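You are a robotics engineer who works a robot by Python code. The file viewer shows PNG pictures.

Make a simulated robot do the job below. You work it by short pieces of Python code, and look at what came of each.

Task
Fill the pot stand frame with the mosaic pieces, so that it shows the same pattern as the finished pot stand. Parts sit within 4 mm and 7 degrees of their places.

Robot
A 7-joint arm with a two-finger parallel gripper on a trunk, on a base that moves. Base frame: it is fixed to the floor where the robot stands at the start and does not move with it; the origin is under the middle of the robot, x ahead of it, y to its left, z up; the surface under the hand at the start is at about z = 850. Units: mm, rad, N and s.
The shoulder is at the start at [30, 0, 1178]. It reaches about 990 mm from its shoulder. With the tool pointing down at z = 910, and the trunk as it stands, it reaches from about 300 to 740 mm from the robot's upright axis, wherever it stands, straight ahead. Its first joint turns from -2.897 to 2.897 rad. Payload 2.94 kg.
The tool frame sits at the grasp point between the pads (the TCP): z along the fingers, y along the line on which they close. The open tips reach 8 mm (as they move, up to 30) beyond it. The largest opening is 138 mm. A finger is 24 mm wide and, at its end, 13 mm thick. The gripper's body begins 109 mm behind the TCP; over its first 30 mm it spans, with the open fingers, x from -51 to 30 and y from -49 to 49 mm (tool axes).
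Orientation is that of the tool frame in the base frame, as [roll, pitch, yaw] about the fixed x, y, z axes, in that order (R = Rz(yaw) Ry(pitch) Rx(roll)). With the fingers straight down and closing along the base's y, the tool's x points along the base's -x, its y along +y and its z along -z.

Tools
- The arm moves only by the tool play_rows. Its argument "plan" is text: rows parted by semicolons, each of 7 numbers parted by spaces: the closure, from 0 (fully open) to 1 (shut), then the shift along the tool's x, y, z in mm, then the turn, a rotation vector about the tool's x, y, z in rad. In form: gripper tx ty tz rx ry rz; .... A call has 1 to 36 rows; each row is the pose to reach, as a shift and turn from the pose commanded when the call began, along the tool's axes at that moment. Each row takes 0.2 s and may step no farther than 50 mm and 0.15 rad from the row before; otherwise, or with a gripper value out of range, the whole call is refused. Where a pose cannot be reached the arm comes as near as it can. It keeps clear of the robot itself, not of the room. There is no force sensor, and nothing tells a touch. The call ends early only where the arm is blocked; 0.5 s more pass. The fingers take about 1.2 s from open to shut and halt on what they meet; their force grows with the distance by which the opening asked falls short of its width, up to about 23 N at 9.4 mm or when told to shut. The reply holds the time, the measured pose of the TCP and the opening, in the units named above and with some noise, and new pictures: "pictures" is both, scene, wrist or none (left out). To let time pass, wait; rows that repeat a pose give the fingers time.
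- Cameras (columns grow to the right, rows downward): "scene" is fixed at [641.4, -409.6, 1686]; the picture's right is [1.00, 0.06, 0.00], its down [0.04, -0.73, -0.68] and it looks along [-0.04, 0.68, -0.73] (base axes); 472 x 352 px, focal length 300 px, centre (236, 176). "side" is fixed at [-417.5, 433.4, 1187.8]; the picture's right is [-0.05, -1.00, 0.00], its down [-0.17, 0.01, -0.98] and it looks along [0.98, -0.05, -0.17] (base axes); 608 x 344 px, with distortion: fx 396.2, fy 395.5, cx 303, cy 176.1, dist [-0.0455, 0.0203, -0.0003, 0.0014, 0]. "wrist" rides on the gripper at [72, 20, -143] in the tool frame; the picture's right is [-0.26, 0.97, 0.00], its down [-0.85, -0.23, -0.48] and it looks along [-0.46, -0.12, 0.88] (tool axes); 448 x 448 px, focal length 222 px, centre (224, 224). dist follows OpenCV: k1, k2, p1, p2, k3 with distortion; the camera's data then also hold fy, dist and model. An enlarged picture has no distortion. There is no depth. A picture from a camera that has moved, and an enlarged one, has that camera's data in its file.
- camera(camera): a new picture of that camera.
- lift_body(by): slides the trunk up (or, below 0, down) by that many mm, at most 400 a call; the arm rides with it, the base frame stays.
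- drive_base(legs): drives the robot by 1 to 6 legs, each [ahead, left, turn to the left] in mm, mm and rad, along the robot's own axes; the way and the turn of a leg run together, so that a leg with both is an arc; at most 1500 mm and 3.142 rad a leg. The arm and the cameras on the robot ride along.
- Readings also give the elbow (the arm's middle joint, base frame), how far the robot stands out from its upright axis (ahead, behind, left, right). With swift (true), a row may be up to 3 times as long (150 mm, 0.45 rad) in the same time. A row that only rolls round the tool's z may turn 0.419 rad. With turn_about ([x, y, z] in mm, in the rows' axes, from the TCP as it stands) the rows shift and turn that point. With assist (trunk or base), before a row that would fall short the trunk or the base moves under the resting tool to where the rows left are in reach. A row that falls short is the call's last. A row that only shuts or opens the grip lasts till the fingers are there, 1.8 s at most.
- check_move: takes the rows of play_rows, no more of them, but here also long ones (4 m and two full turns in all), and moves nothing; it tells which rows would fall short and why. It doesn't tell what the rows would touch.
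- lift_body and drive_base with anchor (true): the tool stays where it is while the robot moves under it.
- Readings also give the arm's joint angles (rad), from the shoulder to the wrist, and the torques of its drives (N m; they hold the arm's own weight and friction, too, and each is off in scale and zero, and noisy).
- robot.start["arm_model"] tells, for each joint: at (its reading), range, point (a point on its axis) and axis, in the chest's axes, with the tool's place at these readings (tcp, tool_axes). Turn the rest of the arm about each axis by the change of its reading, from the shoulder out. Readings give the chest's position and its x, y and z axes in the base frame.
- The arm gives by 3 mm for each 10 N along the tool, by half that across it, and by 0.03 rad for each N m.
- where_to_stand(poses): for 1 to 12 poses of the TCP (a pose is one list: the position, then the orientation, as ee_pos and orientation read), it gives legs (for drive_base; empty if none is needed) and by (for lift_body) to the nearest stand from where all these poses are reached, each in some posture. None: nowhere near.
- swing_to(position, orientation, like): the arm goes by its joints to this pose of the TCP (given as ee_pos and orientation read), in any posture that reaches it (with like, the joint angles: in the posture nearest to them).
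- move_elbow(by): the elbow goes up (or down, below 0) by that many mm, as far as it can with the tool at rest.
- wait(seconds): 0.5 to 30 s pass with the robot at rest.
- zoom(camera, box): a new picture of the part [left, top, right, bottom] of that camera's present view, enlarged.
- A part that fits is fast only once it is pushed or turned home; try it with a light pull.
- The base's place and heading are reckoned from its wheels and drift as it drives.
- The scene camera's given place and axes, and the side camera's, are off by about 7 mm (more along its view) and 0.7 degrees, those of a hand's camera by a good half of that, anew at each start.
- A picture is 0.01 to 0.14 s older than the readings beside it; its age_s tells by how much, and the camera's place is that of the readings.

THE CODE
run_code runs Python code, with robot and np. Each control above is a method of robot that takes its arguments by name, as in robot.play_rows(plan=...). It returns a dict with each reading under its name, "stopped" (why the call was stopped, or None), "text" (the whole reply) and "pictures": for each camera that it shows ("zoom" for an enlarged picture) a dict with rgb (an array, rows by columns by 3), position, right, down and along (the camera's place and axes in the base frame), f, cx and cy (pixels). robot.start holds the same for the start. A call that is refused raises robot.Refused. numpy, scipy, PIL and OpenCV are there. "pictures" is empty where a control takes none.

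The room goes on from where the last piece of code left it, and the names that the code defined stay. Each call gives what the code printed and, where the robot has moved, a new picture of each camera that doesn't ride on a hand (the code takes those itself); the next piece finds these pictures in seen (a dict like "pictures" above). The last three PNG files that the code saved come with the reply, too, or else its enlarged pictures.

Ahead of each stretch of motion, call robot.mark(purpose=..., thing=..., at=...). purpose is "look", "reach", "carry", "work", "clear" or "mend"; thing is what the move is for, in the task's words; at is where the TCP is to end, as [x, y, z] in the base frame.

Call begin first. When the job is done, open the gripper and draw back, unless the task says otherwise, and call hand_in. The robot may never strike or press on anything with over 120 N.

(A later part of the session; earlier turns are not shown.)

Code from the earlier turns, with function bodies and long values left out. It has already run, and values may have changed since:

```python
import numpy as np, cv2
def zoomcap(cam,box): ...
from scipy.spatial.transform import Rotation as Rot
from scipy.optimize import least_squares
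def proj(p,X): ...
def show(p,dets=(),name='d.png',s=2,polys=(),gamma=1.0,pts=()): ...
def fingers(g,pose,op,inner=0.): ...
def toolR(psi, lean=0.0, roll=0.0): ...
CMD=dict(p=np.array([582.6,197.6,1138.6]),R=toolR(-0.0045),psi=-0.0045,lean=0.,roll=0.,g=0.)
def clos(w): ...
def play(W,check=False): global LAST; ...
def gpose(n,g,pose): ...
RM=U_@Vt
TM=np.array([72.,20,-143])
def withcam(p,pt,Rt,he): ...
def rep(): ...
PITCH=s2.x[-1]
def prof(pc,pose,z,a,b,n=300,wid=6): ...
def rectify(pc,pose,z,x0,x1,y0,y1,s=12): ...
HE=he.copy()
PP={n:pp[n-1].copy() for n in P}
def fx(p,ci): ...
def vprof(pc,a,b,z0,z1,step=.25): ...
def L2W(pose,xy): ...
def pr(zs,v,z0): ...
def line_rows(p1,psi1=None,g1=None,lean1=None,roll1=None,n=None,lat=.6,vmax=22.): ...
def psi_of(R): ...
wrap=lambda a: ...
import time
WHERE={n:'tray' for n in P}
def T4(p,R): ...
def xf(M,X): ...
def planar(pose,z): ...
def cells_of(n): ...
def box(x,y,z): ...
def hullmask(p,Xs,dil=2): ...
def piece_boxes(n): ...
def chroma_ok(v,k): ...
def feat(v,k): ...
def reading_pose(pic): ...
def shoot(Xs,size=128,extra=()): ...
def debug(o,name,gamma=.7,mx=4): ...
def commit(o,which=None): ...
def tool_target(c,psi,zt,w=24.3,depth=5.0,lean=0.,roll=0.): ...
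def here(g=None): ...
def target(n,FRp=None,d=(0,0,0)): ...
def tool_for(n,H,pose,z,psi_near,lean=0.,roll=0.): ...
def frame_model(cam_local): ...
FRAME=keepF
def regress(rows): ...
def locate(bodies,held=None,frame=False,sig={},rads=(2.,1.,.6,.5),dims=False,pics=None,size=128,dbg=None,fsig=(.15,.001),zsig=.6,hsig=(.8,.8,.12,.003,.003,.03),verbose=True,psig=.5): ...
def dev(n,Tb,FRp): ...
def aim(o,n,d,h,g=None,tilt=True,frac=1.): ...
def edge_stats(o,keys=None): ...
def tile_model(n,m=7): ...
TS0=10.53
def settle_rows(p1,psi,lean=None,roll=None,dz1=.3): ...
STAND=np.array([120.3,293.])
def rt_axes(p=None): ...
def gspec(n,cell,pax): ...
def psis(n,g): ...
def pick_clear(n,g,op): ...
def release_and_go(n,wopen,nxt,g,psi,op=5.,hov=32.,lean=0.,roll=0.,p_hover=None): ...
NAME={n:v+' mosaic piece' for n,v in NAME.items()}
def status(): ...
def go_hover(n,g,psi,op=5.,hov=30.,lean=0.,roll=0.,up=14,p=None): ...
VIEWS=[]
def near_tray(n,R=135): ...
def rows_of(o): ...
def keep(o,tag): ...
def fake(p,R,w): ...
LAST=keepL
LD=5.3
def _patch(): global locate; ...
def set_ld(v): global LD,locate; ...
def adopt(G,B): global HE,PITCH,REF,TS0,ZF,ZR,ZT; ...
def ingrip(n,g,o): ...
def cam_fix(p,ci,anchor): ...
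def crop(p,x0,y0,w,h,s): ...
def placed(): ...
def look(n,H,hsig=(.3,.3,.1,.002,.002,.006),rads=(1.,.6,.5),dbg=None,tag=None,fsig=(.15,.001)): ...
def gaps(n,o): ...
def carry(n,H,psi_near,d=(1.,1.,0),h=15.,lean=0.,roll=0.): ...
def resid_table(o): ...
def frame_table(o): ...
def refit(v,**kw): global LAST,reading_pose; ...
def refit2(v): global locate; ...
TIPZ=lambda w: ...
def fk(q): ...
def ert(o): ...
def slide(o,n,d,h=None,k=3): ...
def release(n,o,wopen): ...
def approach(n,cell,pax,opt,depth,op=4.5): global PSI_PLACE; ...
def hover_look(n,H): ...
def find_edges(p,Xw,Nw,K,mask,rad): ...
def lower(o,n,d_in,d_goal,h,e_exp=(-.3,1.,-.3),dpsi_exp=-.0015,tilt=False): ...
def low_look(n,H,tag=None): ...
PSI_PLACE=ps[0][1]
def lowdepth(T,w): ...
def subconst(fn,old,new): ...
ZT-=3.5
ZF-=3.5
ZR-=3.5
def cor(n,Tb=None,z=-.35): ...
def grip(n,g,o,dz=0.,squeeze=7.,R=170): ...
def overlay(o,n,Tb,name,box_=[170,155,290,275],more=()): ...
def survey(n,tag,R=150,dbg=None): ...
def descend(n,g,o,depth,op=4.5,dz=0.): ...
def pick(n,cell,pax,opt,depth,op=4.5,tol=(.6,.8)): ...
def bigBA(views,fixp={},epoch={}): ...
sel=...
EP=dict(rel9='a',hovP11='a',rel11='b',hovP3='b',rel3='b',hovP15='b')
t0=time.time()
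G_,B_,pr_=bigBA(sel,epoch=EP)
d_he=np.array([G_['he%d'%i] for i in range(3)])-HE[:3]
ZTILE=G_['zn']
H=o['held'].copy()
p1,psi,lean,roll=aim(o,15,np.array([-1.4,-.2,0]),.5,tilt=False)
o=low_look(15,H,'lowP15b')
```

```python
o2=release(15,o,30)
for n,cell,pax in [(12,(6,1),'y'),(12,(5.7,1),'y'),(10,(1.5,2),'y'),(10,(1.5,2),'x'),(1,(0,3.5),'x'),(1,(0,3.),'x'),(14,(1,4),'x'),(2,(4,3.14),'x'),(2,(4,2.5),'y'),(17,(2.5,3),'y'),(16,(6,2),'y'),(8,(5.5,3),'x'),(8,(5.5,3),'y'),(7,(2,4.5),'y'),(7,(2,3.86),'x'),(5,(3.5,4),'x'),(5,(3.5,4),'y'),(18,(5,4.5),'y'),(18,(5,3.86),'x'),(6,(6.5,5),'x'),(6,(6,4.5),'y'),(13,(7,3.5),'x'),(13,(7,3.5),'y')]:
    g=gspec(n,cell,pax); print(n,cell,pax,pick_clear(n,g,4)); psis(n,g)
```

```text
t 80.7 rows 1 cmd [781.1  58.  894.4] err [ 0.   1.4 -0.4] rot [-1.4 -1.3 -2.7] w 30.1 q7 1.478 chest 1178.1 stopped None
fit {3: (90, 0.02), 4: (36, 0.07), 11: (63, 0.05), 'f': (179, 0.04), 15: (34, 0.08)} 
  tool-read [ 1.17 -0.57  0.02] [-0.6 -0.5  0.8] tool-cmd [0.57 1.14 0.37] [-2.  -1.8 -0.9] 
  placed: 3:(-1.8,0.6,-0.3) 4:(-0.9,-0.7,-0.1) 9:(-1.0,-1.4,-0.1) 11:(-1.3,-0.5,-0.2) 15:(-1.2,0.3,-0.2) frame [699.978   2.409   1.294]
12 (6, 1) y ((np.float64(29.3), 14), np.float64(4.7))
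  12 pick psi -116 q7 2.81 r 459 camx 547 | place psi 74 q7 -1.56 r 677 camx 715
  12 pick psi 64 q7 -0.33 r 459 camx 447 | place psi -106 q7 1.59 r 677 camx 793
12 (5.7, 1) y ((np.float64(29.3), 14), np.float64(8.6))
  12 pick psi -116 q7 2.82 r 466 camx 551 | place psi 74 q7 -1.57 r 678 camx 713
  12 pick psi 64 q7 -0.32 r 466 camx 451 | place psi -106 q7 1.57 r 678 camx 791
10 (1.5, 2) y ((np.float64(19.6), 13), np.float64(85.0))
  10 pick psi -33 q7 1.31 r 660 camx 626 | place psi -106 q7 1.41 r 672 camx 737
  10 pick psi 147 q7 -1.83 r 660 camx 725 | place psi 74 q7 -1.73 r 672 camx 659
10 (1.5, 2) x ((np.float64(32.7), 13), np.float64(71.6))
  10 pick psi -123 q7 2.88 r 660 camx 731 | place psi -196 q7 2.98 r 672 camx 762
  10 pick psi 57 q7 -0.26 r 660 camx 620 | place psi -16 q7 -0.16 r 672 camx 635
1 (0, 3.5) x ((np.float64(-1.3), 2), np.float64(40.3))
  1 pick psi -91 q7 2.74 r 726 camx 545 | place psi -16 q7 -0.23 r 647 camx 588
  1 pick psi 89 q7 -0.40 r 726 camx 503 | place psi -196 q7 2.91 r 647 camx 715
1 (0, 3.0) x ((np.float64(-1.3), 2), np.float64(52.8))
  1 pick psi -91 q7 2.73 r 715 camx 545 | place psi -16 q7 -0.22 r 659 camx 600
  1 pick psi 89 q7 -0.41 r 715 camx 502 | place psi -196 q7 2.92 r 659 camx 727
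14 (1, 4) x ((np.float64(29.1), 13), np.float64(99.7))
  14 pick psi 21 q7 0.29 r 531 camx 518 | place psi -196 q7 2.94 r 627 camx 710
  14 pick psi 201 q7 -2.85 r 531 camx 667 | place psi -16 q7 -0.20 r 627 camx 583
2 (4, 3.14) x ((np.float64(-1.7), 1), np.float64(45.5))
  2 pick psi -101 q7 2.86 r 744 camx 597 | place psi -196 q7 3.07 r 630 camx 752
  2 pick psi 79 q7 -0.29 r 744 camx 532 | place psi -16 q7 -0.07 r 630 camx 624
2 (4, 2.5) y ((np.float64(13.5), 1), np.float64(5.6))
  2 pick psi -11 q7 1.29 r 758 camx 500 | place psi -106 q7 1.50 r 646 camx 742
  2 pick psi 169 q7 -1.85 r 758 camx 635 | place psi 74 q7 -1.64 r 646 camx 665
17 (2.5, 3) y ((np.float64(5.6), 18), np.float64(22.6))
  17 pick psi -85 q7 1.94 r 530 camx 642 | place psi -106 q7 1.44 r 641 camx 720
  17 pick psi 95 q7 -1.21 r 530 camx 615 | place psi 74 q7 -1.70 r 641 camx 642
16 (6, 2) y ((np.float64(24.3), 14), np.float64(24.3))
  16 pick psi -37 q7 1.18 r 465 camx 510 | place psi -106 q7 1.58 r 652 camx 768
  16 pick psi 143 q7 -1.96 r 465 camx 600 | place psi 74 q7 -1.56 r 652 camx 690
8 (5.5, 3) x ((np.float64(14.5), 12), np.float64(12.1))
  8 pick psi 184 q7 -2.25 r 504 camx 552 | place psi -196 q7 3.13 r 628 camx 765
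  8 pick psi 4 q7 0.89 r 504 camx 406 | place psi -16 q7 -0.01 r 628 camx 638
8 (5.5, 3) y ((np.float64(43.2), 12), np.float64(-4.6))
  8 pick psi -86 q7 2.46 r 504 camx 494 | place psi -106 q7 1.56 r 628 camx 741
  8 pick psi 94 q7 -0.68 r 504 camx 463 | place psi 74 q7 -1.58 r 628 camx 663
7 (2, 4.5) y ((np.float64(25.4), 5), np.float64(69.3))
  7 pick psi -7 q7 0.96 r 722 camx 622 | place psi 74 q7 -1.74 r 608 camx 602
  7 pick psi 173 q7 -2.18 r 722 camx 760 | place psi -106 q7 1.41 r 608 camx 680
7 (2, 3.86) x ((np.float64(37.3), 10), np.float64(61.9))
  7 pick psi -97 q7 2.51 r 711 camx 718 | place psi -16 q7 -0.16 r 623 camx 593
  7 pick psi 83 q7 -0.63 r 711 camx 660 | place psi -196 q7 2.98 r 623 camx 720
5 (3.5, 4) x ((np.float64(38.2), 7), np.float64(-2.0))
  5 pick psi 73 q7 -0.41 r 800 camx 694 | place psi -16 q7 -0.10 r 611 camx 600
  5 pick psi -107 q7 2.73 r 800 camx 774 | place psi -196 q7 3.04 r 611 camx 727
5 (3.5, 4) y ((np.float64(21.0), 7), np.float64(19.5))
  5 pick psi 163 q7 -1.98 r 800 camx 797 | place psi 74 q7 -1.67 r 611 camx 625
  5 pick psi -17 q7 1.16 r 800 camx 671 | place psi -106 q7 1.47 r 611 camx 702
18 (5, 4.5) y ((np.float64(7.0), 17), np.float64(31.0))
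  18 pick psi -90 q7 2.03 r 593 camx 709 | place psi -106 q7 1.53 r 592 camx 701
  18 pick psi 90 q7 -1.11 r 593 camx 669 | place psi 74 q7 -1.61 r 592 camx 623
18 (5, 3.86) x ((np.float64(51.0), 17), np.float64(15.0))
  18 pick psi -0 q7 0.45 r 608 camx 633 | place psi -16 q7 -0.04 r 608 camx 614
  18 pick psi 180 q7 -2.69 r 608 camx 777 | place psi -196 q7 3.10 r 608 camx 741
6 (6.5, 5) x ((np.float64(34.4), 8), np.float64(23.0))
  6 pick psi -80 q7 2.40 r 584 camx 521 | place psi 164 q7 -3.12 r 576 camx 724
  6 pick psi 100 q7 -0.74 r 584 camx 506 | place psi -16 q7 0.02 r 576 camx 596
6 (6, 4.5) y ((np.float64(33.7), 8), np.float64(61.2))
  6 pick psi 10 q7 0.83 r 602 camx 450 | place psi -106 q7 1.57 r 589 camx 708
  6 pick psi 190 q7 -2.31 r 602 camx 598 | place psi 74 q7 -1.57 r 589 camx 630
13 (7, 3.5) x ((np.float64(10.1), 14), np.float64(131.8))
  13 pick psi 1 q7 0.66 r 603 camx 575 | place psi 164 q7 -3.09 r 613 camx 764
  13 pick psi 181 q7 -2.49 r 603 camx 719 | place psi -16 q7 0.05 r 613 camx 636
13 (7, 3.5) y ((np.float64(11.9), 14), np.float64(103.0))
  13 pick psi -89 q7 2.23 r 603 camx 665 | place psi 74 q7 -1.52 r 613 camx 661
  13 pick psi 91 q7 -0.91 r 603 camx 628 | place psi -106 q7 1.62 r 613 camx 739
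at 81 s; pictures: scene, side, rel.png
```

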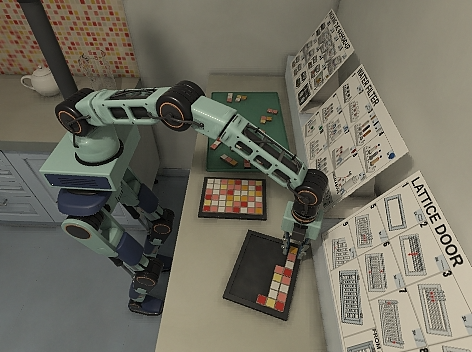

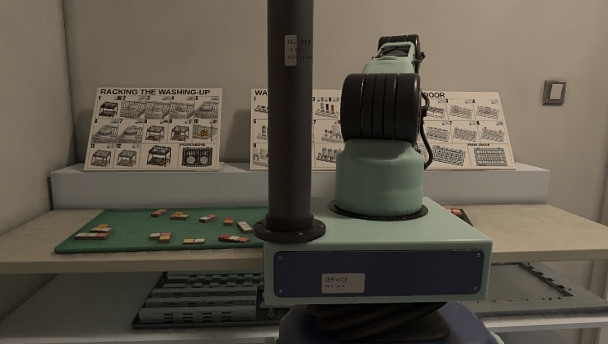

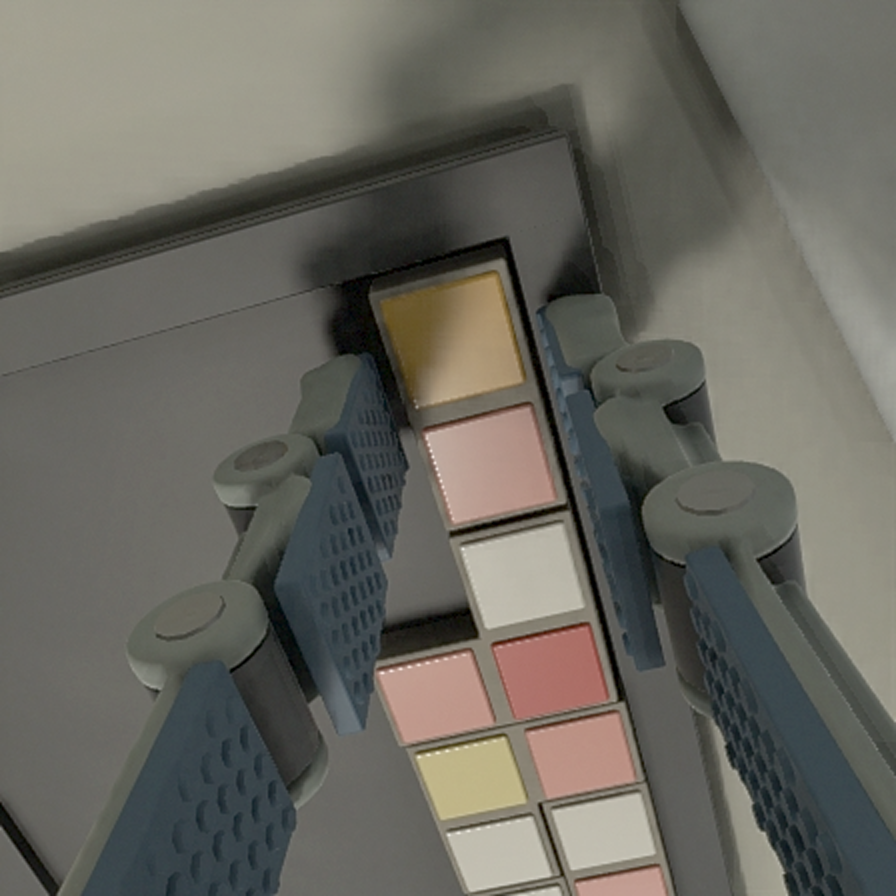

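```python
g,H,depth=pick(12,(5.9,1),'y',0,4.8,op=4)
print(depth)
```

```text
12 pick psi -116 q7 2.81 r 461 camx 549 | place psi 74 q7 -1.56 r 678 camx 714
  12 pick psi 64 q7 -0.33 r 461 camx 449 | place psi -106 q7 1.58 r 678 camx 792
  finger room ((np.float64(29.3), 14), np.float64(6.0))
t 85.0 rows 19 cmd [498.6 557.  917.8] err [-2.3  0.7  1.2] rot [ 0.6 -3.2  5.7] w 31.7 q7 2.663 chest 1177.8 stopped None
fit {14: (111, 0.07), 16: (134, 0.08), 8: (81, 0.08), 12: (84, 0.09), 13: (52, 0.07)} 
  tool-read [-0.12 -0.63  0.46] [-2.2 -0.2 -0.8] tool-cmd [-1.21  0.43  1.59] [-0.7 -3.9  5.5] 
t 86.1 rows 4 cmd [498.7 557.  888.9] err [0.5 2.1 0.3] rot [ 1.5 -1.4 -3.4] w 31.7 q7 2.658 chest 1177.8 stopped None
fit {14: (145, 0.09), 16: (56, 0.07), 8: (74, 0.11), 12: (48, 0.08), 13: (35, 0.04)} 
  tool-read [-0.96 -0.49 -0.05] [-1.5  0.  -0.1] tool-cmd [-0.61  1.49 -0.03] [ 0.6 -2.9 -3.7] 
  grip point in tool [-0.9   0.82 25.36] depth 5.92 skew 0.1
  grip point in tool [-0.9   0.82 25.36] depth 5.92 skew 0.1
t 86.8 rows 2 cmd [498.7 557.  889.8] err [0.4 0.3 0.2] rot [ 3.3 -2.3 -3.4] w 24.7 q7 2.655 chest 1177.8 stopped None
fit {14: (150, 0.09), 16: (63, 0.07), 8: (74, 0.11), 12: (40, 0.06), 13: (33, 0.05)} 
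  tool-read [-0.2  -0.23  0.01] [-1.9 -0.3 -0.9] tool-cmd [-0.77  0.27  0.39] [ 1.6 -3.8 -3.3] 
  grip point in tool [ 0.01 -0.28 26.68] depth 4.60 skew -0.1
4.60396413461962
at 87 s; pictures: scene, side, grip.png
```

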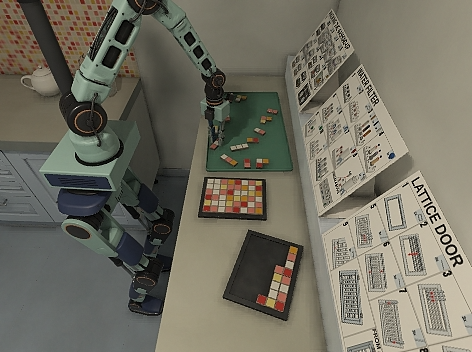

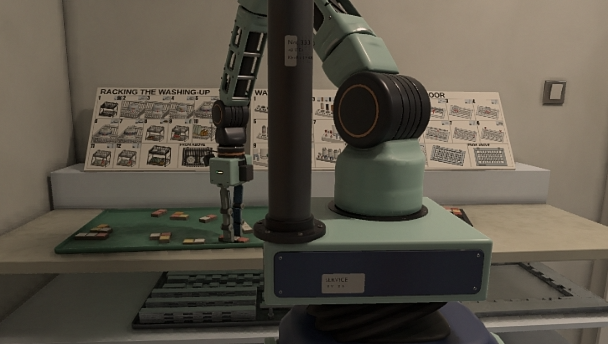

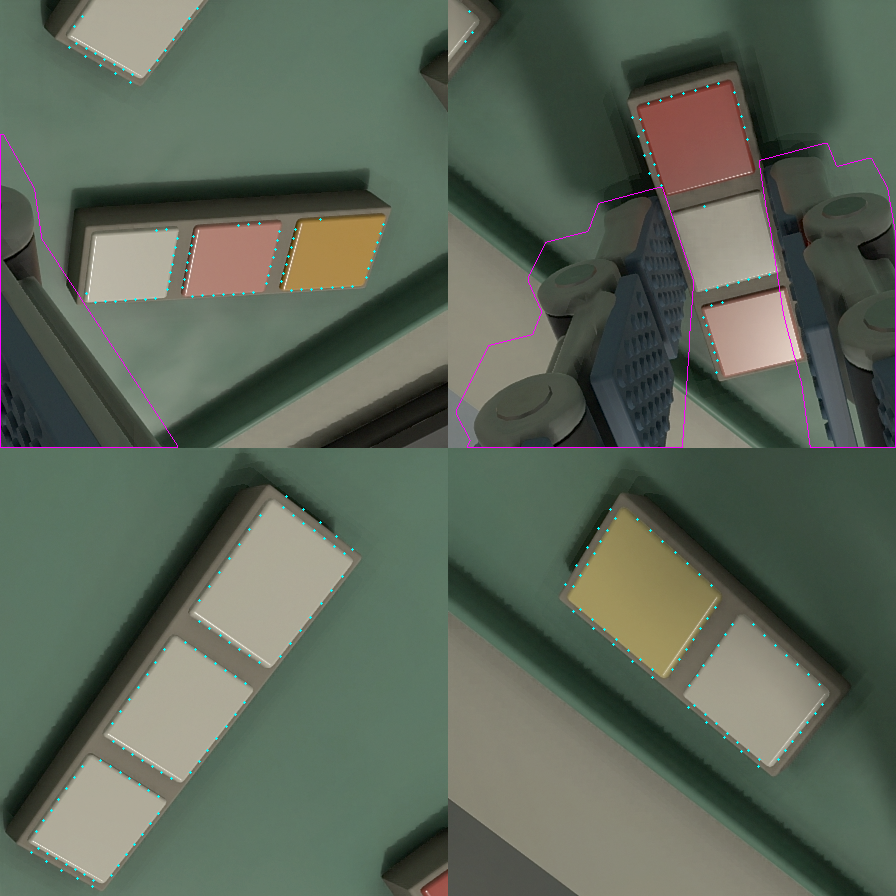

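```python
carry(12,H,PSI_PLACE,d=(.8,3.,0),h=14)
o=hover_look(12,H)
```

```text
Traceback (most recent call last):
  File "code77", line 1, in <module>
    carry(12,H,PSI_PLACE,d=(.8,3.,0),h=14)
    ~~~~~^^^^^^^^^^^^^^^^^^^^^^^^^^^^^^^^^
  File "code46", line 27, in carry
    play(transfer(p1,psi,CMD['g'],lean,roll,up=14,h0=55,h1=50),check=True)
    ~~~~^^^^^^^^^^^^^^^^^^^^^^^^^^^^^^^^^^^^^^^^^^^^^^^^^^^^^^^^^^^^^^^^^^
  File "code19", line 19, in play
    if 'every row is in reach' not in t: raise RuntimeError(t)
                                         ^^^^^^^^^^^^^^^^^^^^^
RuntimeError: would fall short: row 28, 29, 30 (row 28: joint 7 at its end (1 is at the shoulder); short by 4.0 mm and 1.117 rad; another posture of the arm reaches the last pose; with assist the robot looks for a place from which the rows are in reach)
at 87 s; pictures: scene, side
```

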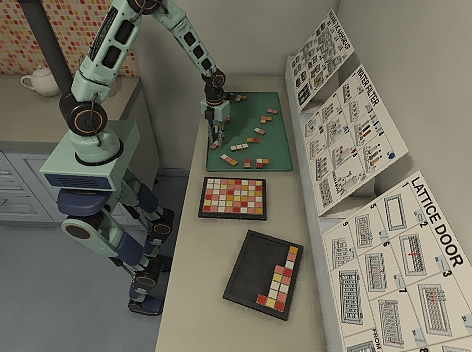

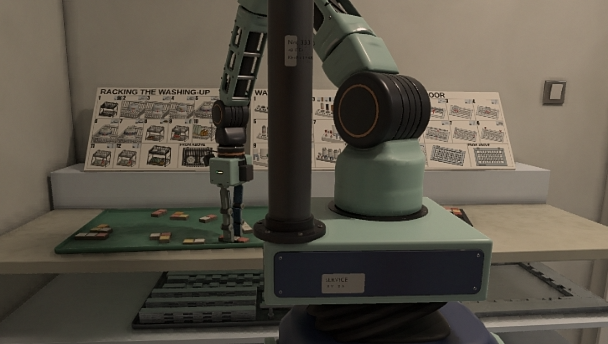

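```python
def rows_for(W):
    p0,R0=CMD['p'],CMD['R']; out=[]; prev=np.zeros(3)
    for (p,psi,lean,roll,g) in W:
        t=R0.T@(p-p0); rv=Rot.from_matrix(R0.T@toolR(psi,lean,roll)).as_rotvec(); a=np.linalg.norm(rv)
        if a>1e-6:
            alt=rv*(1-2*np.pi/a)
            if np.linalg.norm(alt-prev)<np.linalg.norm(rv-prev): rv=alt
        prev=rv; out.append(f"{g:.4f} {t[0]:.3f} {t[1]:.3f} {t[2]:.3f} {rv[0]:.5f} {rv[1]:.5f} {rv[2]:.5f}")
    return '; '.join(out)
carry(12,H,PSI_PLACE,d=(.8,3.,0),h=14)
o=hover_look(12,H)
```

```text
t 93.3 rows 30 cmd [750.   52.  907.9] err [-0.4 -0.9 -0.9] rot [-1.9 -3.2  3.3] w 24.7 q7 -1.354 chest 1175.8 stopped None
fit {3: (159, 0.06), 15: (9, 0.04), 'h': (297, 0.06), 'f': (266, 0.02), 11: (129, 0.04), 4: (105, 0.11), 9: (24, 0.04)} 
  tool-read [-0.23 -0.04  0.27] [-1.8 -0.1 -0.4] tool-cmd [-0.72 -0.75 -0.76] [-3.7 -3.1  3.4] ('held d', [-0.282, 0.081, 0.086, -0.0, -0.004, 0.001])
  placed: 3:(-1.7,0.7,-0.5) 4:(-0.5,-0.4,-0.3) 9:(-0.9,-1.1,-0.2) 11:(-1.1,-0.3,-0.1) 15:(-1.1,0.5,-0.2) frame [700.116   2.236   1.294]
  HELD 12: dx -0.36 dy 3.65 turn 0.22 h [13.31 13.42 13.53]  gaps {'-x:3': 2.07, '-y:3': 3.79, '-y:15': 4.04, '+x:rim': 1.68}
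  err r,t,z [-0.4  -0.96 -0.76]
at 93 s; pictures: scene, side, a.png
```

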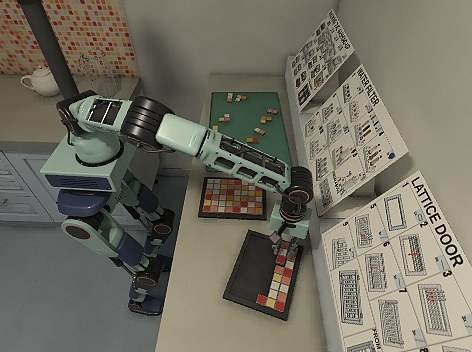

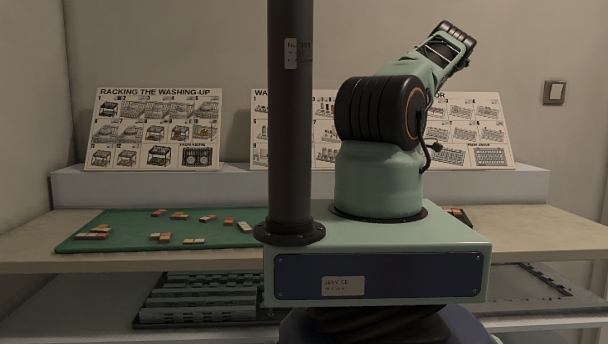

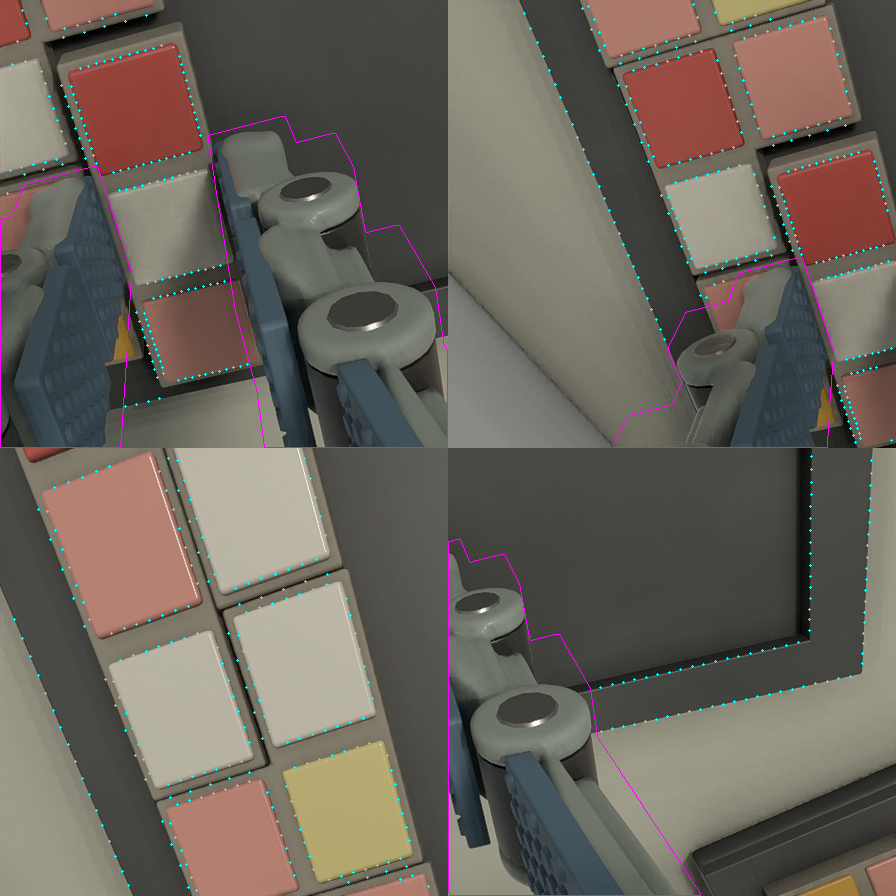

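```python
def put(o,n,d_in,d_goal,h):
    global H
    H=o['held'].copy(); e=ert(o); lower(o,n,d_in,d_goal,h,e_exp=.3*e+.7*np.array([-.1,.9,-.3]))
    return low_look(n,H,'lowP%d'%n)
o=put(o,12,(.4,2.,0),(-.8,-1.2,0),depth+.9)
```

```text
t 94.9 rows 7 cmd [753.9  49.1 899.7] err [0.4 1.1 0.4] rot [-0.8  0.8  2.3] w 24.7 q7 -1.361 chest 1175.8 stopped None
fit {3: (70, 0.03), 15: (9, 0.02), 'h': (306, 0.04), 'f': (274, 0.02), 11: (123, 0.04), 4: (96, 0.09), 9: (19, 0.03)} 
  tool-read [ 0.08  0.39 -0.47] [-0.4 -0.1  0.6] tool-cmd [ 0.1   1.01 -0.55] [-0.9  0.9  2.6] ('held d', [-0.013, 0.017, 0.015, -0.0, -0.0, 0.0])
  placed: 3:(-1.7,0.9,-0.1) 4:(-0.6,-0.4,-0.3) 9:(-0.9,-1.1,-0.1) 11:(-1.1,-0.3,-0.1) 15:(-1.0,0.5,-0.2) frame [700.131   2.211   1.294]
  HELD 12: dx -0.10 dy -0.99 turn 0.26 h [5.37 5.53 5.68]  gaps {'-x:3': 2.55, '-y:3': -1.01, '-y:15': -0.65, '+x:rim': 1.42}
  err r,t,z [-0.27  0.98 -0.55] torques [-1.17, -21.99, 4.02, -4.69, 0.14, -0.25, 0.16]
at 95 s; pictures: scene, side, b.png
```

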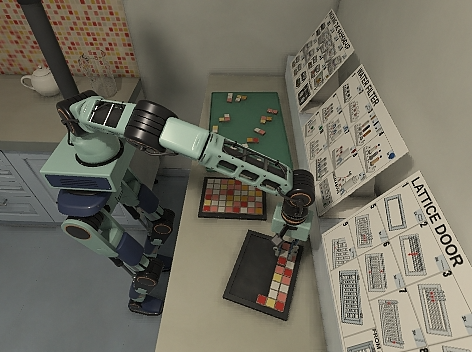

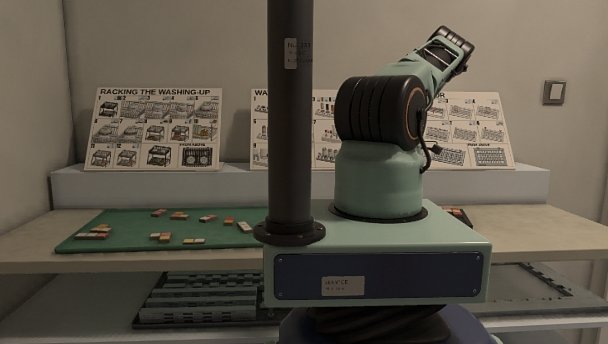

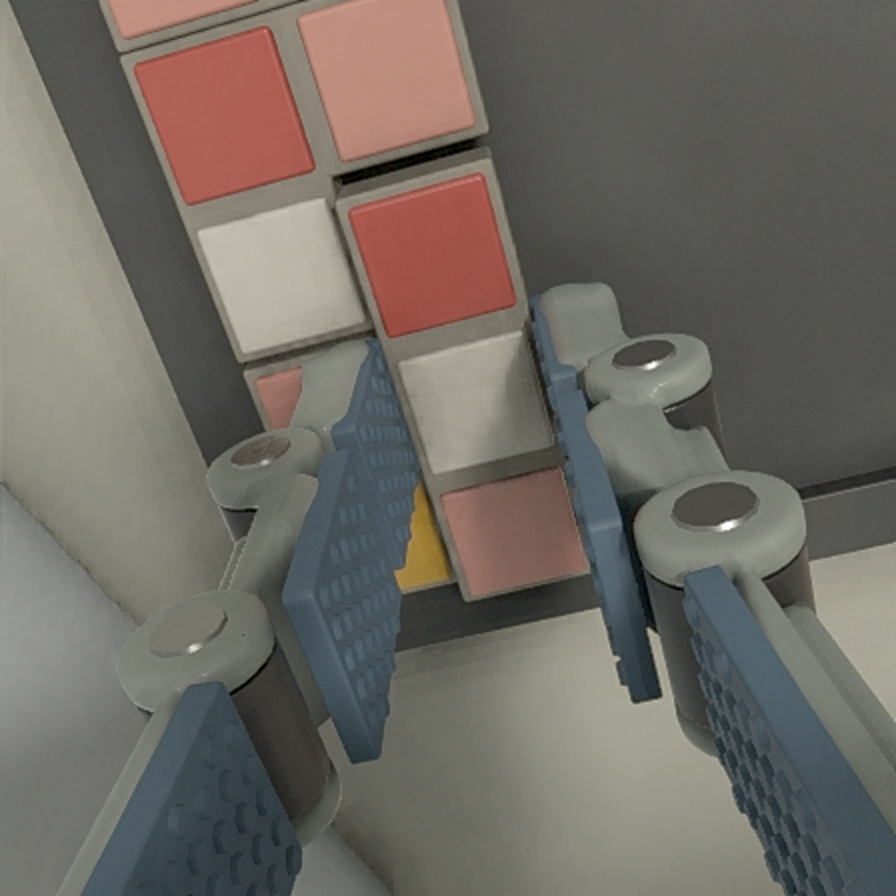

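```python
def low_look(n,H,tag=None):
    o=look(n,H,tag=tag,rads=(2,1.2,.6,.5)); print('  err r,t,z',ert(o),'torques',LAST['joint torques'])
    F1=zoomcap('wrist',[130,125,310,305]); show(F1,name='b.png',gamma=.6); return o
def release(n,o,wopen):
    Tb=o['B']['h']; PP[n]=np.r_[Tb[:2,3],np.arctan2(Tb[1,0],Tb[0,0])]; WHERE[n]='frame'
    robot.mark(purpose='clear',thing=NAME[n],at=CMD['p'].round(1).tolist())
    play([here(clos(wopen))])
    bs=[m for m in placed() if np.linalg.norm(PP[m][:2]-PP[n][:2])<150]
    o2=locate(bs,frame=True,sig={**{m:(.6,.01) for m in bs},n:(.8,.02)},rads=(2,1.2,.6,.5)); keep(o2,'rel%d'%n)
    commit(o2); FRAME['pose']=o2['frame'].copy(); status()
    F1=zoomcap('wrist',[120,115,320,315]); show(F1,name='rel.png',gamma=.6); return o2
def scene_frame(name='c.png'):
    F3=zoomcap('scene',[203,228,327,320]); show(F3,name=name,gamma=.7); return F3
o2=release(12,o,30)
def pick(n,cell,pax,opt,depth=5.2,op=4.5,tol=(.7,1.1)):
    g,o=approach(n,cell,pax,opt,depth,op); H=np.linalg.inv(o['T'])@o['B'][n]; c=xf(H,np.r_[g['c'],0][None])[0]; d=TIPZ(g['w'])-c[2]
    assert abs(c[1])<op-1 and abs(c[0])<3,'not centred'
    dz=(d-depth)*.7 if (d<depth-tol[0] or d>depth+tol[1]) else 0.
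    H,c,og=grip(n,g,o,dz); return g,H,TIPZ(g['w'])-c[2]
def descend(n,g,o,depth,op=4.5,dz=0.):
    c,psi=gpose(n,g,PP[n]); psi=CMD['psi']+wrap(2*(psi-CMD['psi']))/2
    err=(o['T'][:3,3]-CMD['p'])*[.3,.3,.15]+[-.3,.5,0]
    des=tool_target(c,psi,ZT,g['w'],depth,CMD['lean'],CMD['roll'])
    return play(line_rows(des-err+[0,0,dz],psi,clos(g['w']+2*op),n=4))
g,H,depth=pick(10,(1.5,2),'x',1); scene_frame();
```

```text
t 95.5 rows 1 cmd [753.9  49.1 899.7] err [1.6 1.1 0.2] rot [-0.8  0.8  2.3] w 30.0 q7 -1.361 chest 1175.8 stopped None
fit {3: (183, 0.04), 11: (213, 0.03), 12: (149, 0.08), 15: (20, 0.03), 'f': (280, 0.02), 4: (127, 0.09), 9: (26, 0.02)} 
  tool-read [-0.68  0.04  0.05] [-0.2  0.   0.3] tool-cmd [ 0.9   1.14 -0.46] [-1.9  1.1  2.6] 
  placed: 3:(-1.7,-0.5,-0.1) 4:(-0.5,-0.4,-0.3) 9:(-0.7,-0.9,-0.0) 11:(-1.0,-0.4,0.0) 12:(0.0,-1.0,0.1) 15:(-1.0,0.5,-0.2) frame [700.08    2.215   1.294]
  10 pick psi -123 q7 2.88 r 660 camx 731 | place psi -196 q7 2.98 r 672 camx 762
  10 pick psi 57 q7 -0.26 r 660 camx 620 | place psi -16 q7 -0.16 r 672 camx 635
  finger room ((np.float64(32.2), 13), np.float64(71.2))
t 99.9 rows 20 cmd [675.4 649.2 916.3] err [-0.3  3.   1.3] rot [-0.3  6.9 -0.5] w 58.4 q7 -0.082 chest 1177.9 stopped None
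fit {5: (18, 0.09), 7: (123, 0.09), 10: (151, 0.09), 13: (135, 0.03), 14: (38, 0.12)} 
  tool-read [-0.02  0.47 -0.48] [-1.3  0.1  0.2] tool-cmd [-0.93  2.85  0.86] [-2.7  6.6  1.3] 
t 100.9 rows 4 cmd [676.1 648.  888. ] err [ 0.2  1.5 -1.2] rot [-0.3  3.3  0.3] w 58.4 q7 -0.082 chest 1177.9 stopped None
fit {7: (37, 0.04), 10: (66, 0.14), 13: (68, 0.04), 14: (21, 0.12)} 
  tool-read [-0.2   0.41  0.83] [-0.8  0.2  0.1] tool-cmd [-0.01  1.11  0.05] [-0.6  4.5  0.3] 
  grip point in tool [ 0.1   0.31 24.5 ] depth 5.28 skew -0.1
  grip point in tool [ 0.1   0.31 24.5 ] depth 5.28 skew -0.1
t 101.5 rows 1 cmd [676.1 648.  888. ] err [ 0.3  1.5 -0.9] rot [-0.3  3.3  0.3] w 49.8 q7 -0.082 chest 1177.9 stopped None
fit {7: (26, 0.03), 10: (42, 0.13), 13: (68, 0.06), 14: (21, 0.12)} 
  tool-read [-0.01  0.49  0.63] [-0.4  0.1  0. ] tool-cmd [0.27 1.14 0.16] [-0.2  4.1  0.2] 
  grip point in tool [ 0.28 -0.2  24.61] depth 5.16 skew -0.1
at 102 s; pictures: scene, side, rel.png, grip.png, c.png
```

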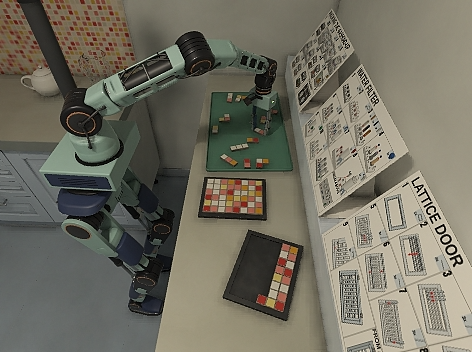

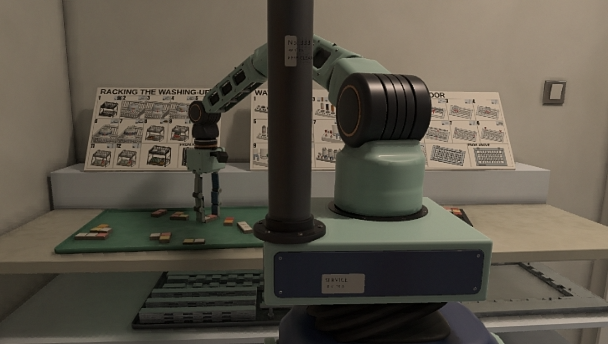

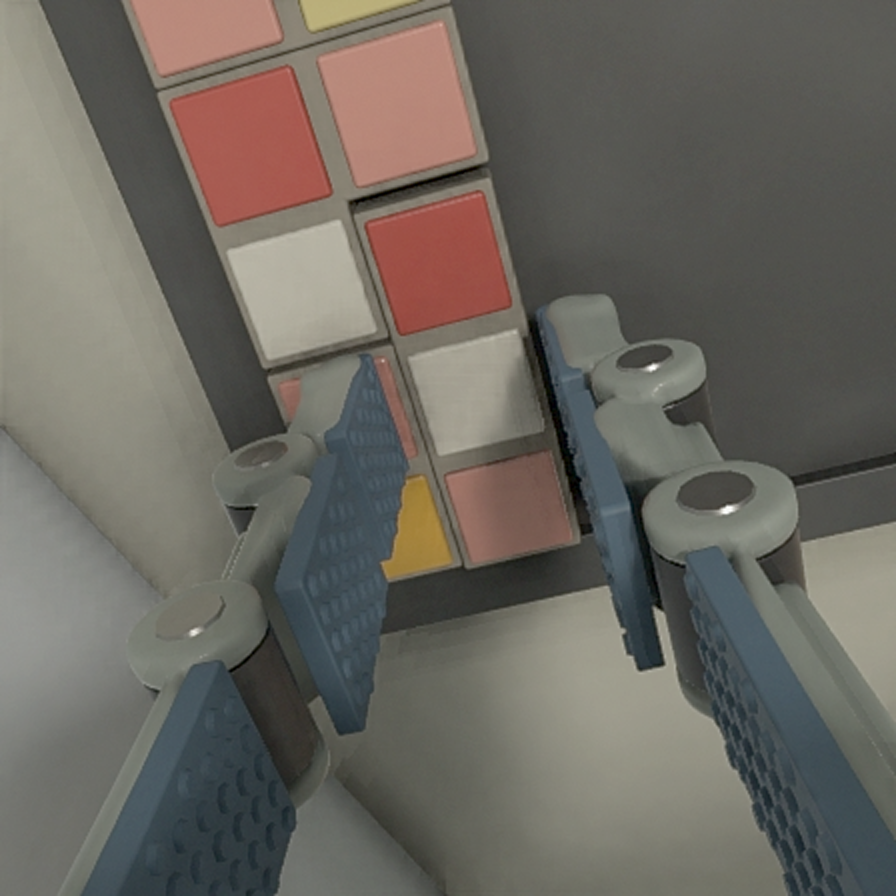

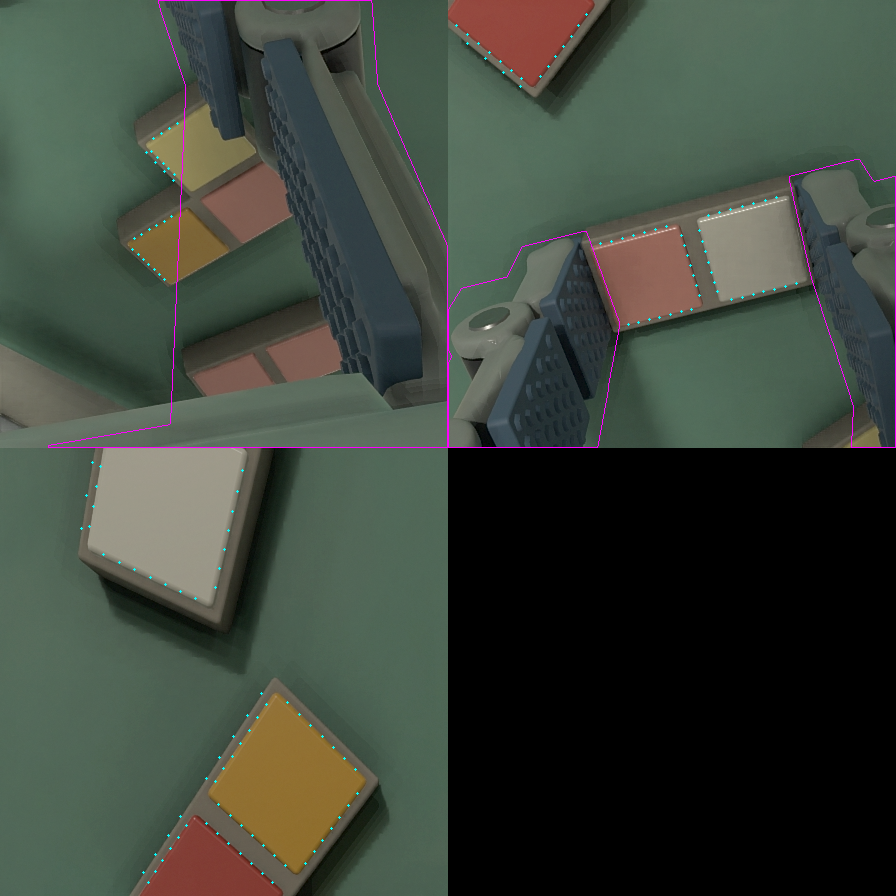

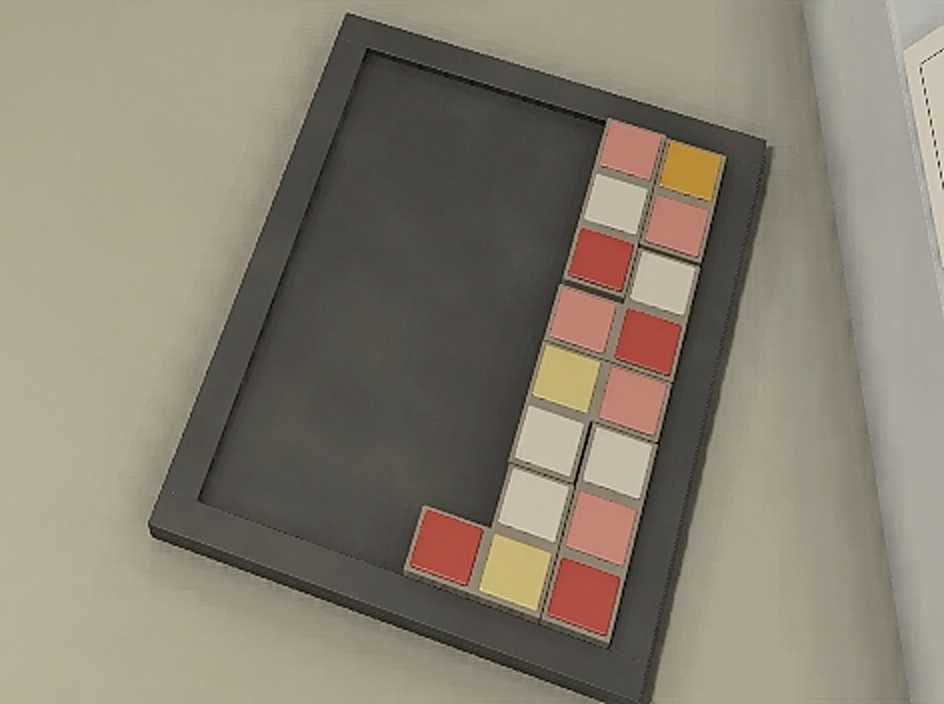

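```python
PP[15]=target(15,None,np.array([-1.1,-.3,0]))
def place(n,H,depth,d_goal,off=(2.,2.),h=None,lean=0.):
    d_goal=np.array(d_goal,float); d_in=d_goal+[*off,0]
    carry(n,H,PSI_PLACE,d=d_in+[-.3,.5,0],h=14.5,lean=lean)
    o=hover_look(n,H)
    assert o['st']['h'][0]>40 and np.abs(o['hx'][:2]).max()<1 and o['st']['f'][0]>100
    return put(o,n,d_in,d_goal,depth+.9 if h is None else h)
o=place(10,H,depth,(-1.2,-1.1,0))
```

```text
t 106.3 rows 22 cmd [697.5 -48.8 906.3] err [2.2 1.2 0.6] rot [-1.9  2.6 -1.8] w 49.8 q7 -0.101 chest 1178.2 stopped None
fit {4: (164, 0.08), 9: (68, 0.07), 11: (81, 0.04), 'h': (201, 0.07), 'f': (443, 0.06), 3: (43, 0.12), 12: (183, 0.1), 15: (77, 0.08)} 
  tool-read [-0.13 -0.51  0.06] [2.4 0.5 1. ] tool-cmd [1.91 0.76 0.49] [0.3 3.4 0.2] ('held d', [0.088, 0.106, 0.117, 0.005, -0.001, -0.003])
  placed: 3:(-1.9,-0.8,-0.3) 4:(-0.7,-0.7,-0.4) 9:(-0.8,-1.2,-0.3) 11:(-1.3,-0.6,0.1) 12:(-0.1,-1.2,0.1) 15:(-1.2,-0.7,0.2) frame [699.949   2.448   1.294]
  HELD 10: dx 1.46 dy -0.42 turn -0.13 h [15.06 15.19]  gaps {'-y:11': 1.16, '-x:9': 3.11, '-y:9': 1.84}
  err r,t,z [1.26 1.63 0.49]
t 107.9 rows 7 cmd [698.5 -51.6 897.9] err [0.4 2.1 0.7] rot [-3.9  3.2 -5.7] w 49.8 q7 -0.105 chest 1178.2 stopped None
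fit {4: (145, 0.08), 9: (84, 0.08), 11: (66, 0.05), 'h': (175, 0.04), 'f': (374, 0.05), 3: (33, 0.1), 12: (203, 0.11), 15: (120, 0.08)} 
  tool-read [ 1.04 -0.38 -0.07] [1.9 1.4 1.5] tool-cmd [0.31 1.39 0.68] [-1.7  4.4 -4.6] ('held d', [-0.002, -0.003, 0.037, 0.001, -0.0, 0.0])
  placed: 3:(-1.7,-0.7,0.0) 4:(-0.7,-0.7,-0.4) 9:(-0.8,-1.2,-0.3) 11:(-1.3,-0.6,0.1) 12:(-0.1,-1.3,0.1) 15:(-1.2,-0.7,0.2) frame [699.889   2.473   1.293]
  HELD 10: dx -0.83 dy -0.52 turn -0.13 h [6.82 7.01]  gaps {'-y:11': 1.08, '-x:9': 0.81, '-y:9': 1.73}
  err r,t,z [-0.45  1.35  0.68] torques [-0.37, -20.51, 1.27, -5.55, 0.05, -0.31, 0.1]
at 108 s; pictures: scene, side, a.png, b.png
```

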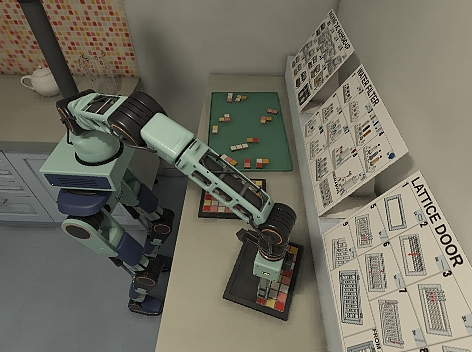

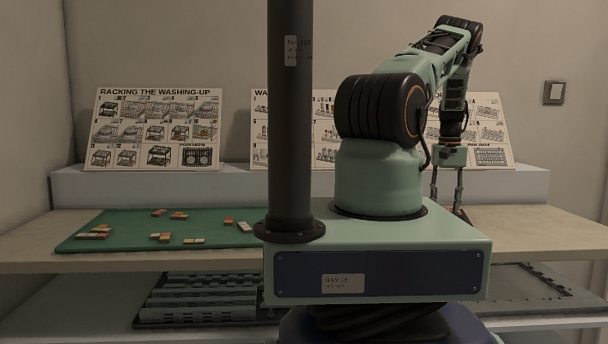

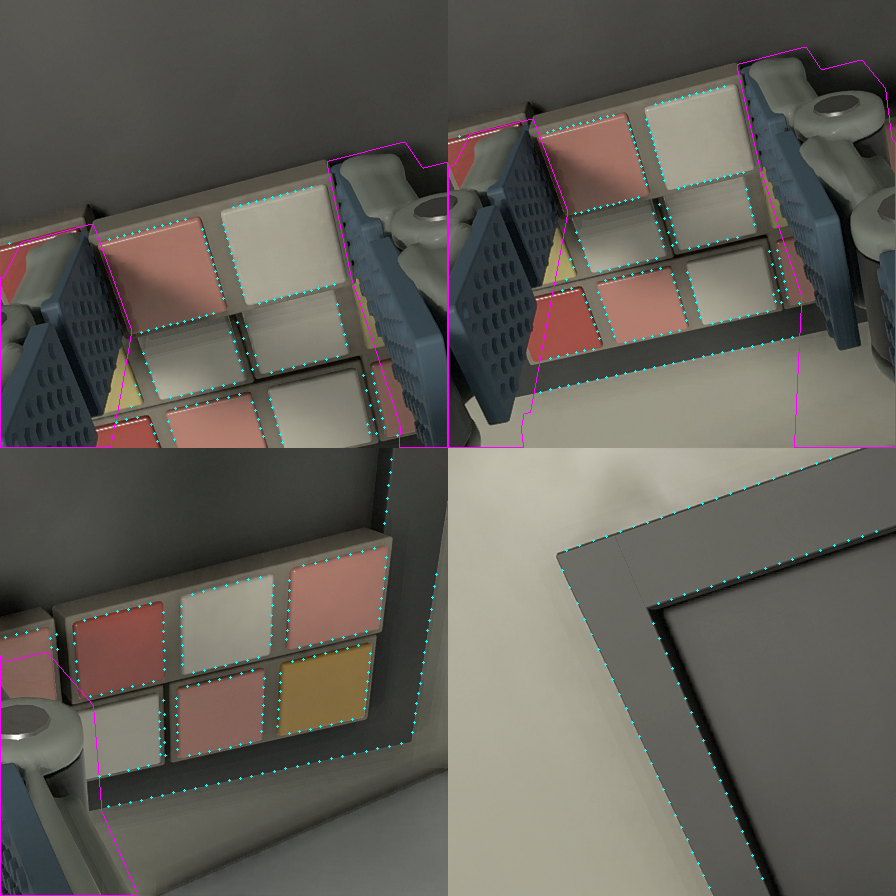

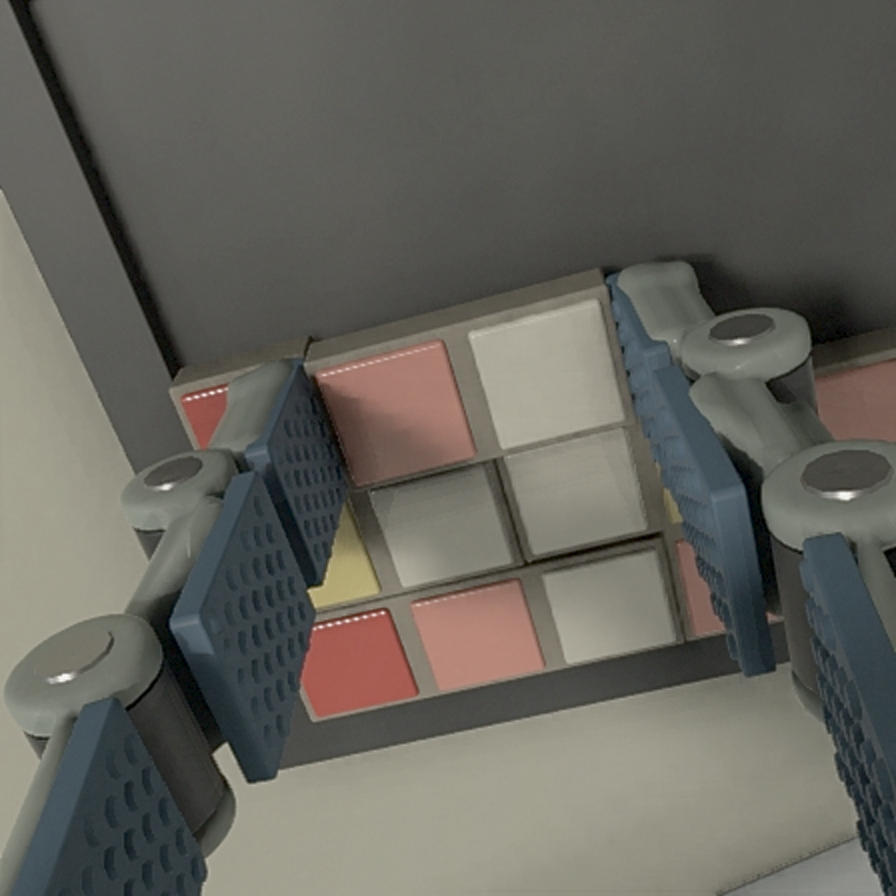

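```python
o2=release(10,o,55)
g=gspec(2,(4,2.5),'y'); ps=psis(2,g); psi,PSI_PLACE=ps[0]; LEAN=-np.radians(17); dc=6.6-12*np.sin(-LEAN)
c,_=gpose(2,g,PP[2]); p=tool_target(c,psi,ZT,g['w'],dc,LEAN); wr=p-toolR(psi,LEAN)[:,2]*272; print(p,np.linalg.norm(wr[:2]-STAND))
go_hover(2,g,psi,op=4,hov=24,lean=LEAN,p=p)
o=survey(2,'hov2',R=230,dbg='a.png'); print(ert(o),PP[2],LAST['joint angles'])
w=zoomcap('wrist',[120,100,380,360]); pc=withcam(w,o['T'][:3,3],o['T'][:3,:3],HE)
show(w,name='w.png',gamma=.7,polys=[proj(pc,np.c_[f,np.full(4,ZT-1)]) for f in fingers(g,PP[2],4)])
```

```text
t 108.4 rows 1 cmd [698.5 -51.6 897.9] err [0.4 1.6 0.6] rot [-5.8  3.7  4.3] w 54.7 q7 -0.113 chest 1178.1 stopped None
fit {4: (68, 0.09), 9: (51, 0.1), 10: (90, 0.15), 11: (40, 0.05), 'f': (387, 0.04), 3: (10, 0.08), 12: (145, 0.13), 15: (97, 0.07)} 
  tool-read [ 0.61 -0.39 -0.01] [ 1.8  1.  -0.7] tool-cmd [0.26 0.38 0.32] [-3.   4.2  3.7] 
  placed: 3:(-1.8,-0.8,0.0) 4:(-0.7,-0.7,-0.4) 9:(-0.7,-1.2,-0.3) 10:(-1.1,0.1,0.1) 11:(-1.3,-0.7,0.2) 12:(-0.1,-1.3,0.1) 15:(-1.2,-0.7,0.1) frame [699.85    2.498   1.293]
  2 pick psi -11 q7 1.29 r 758 camx 500 | place psi -106 q7 1.50 r 646 camx 742
  2 pick psi 169 q7 -1.85 r 758 camx 635 | place psi 74 q7 -1.64 r 646 camx 664
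[558.97339556 907.0794639  888.93727586] 724.6306467774876
t 114.5 rows 28 cmd [559.  907.1 912.9] err [ 1.2  1.5 -1.1] rot [0.9 1.6 1.2] w 56.8 q7 1.386 chest 1178.4 stopped None
fit {1: (89, 0.08), 2: (93, 0.14), 5: (45, 0.21), 6: (50, 0.03)} 
  tool-read [-0.3  -0.39  0.34] [-0.7 -0.  -0.6] tool-cmd [ 0.44  0.81 -0.79] [-0.7  2.3  0.6] 
[ 0.91  0.11 -0.79] [569.96361727 918.31620452  -0.18524379] [-1.044, 1.398, 0.253, 0.38, -0.552, 1.311, 1.386]
at 114 s; pictures: scene, side, rel.png, a.png, w.png
```

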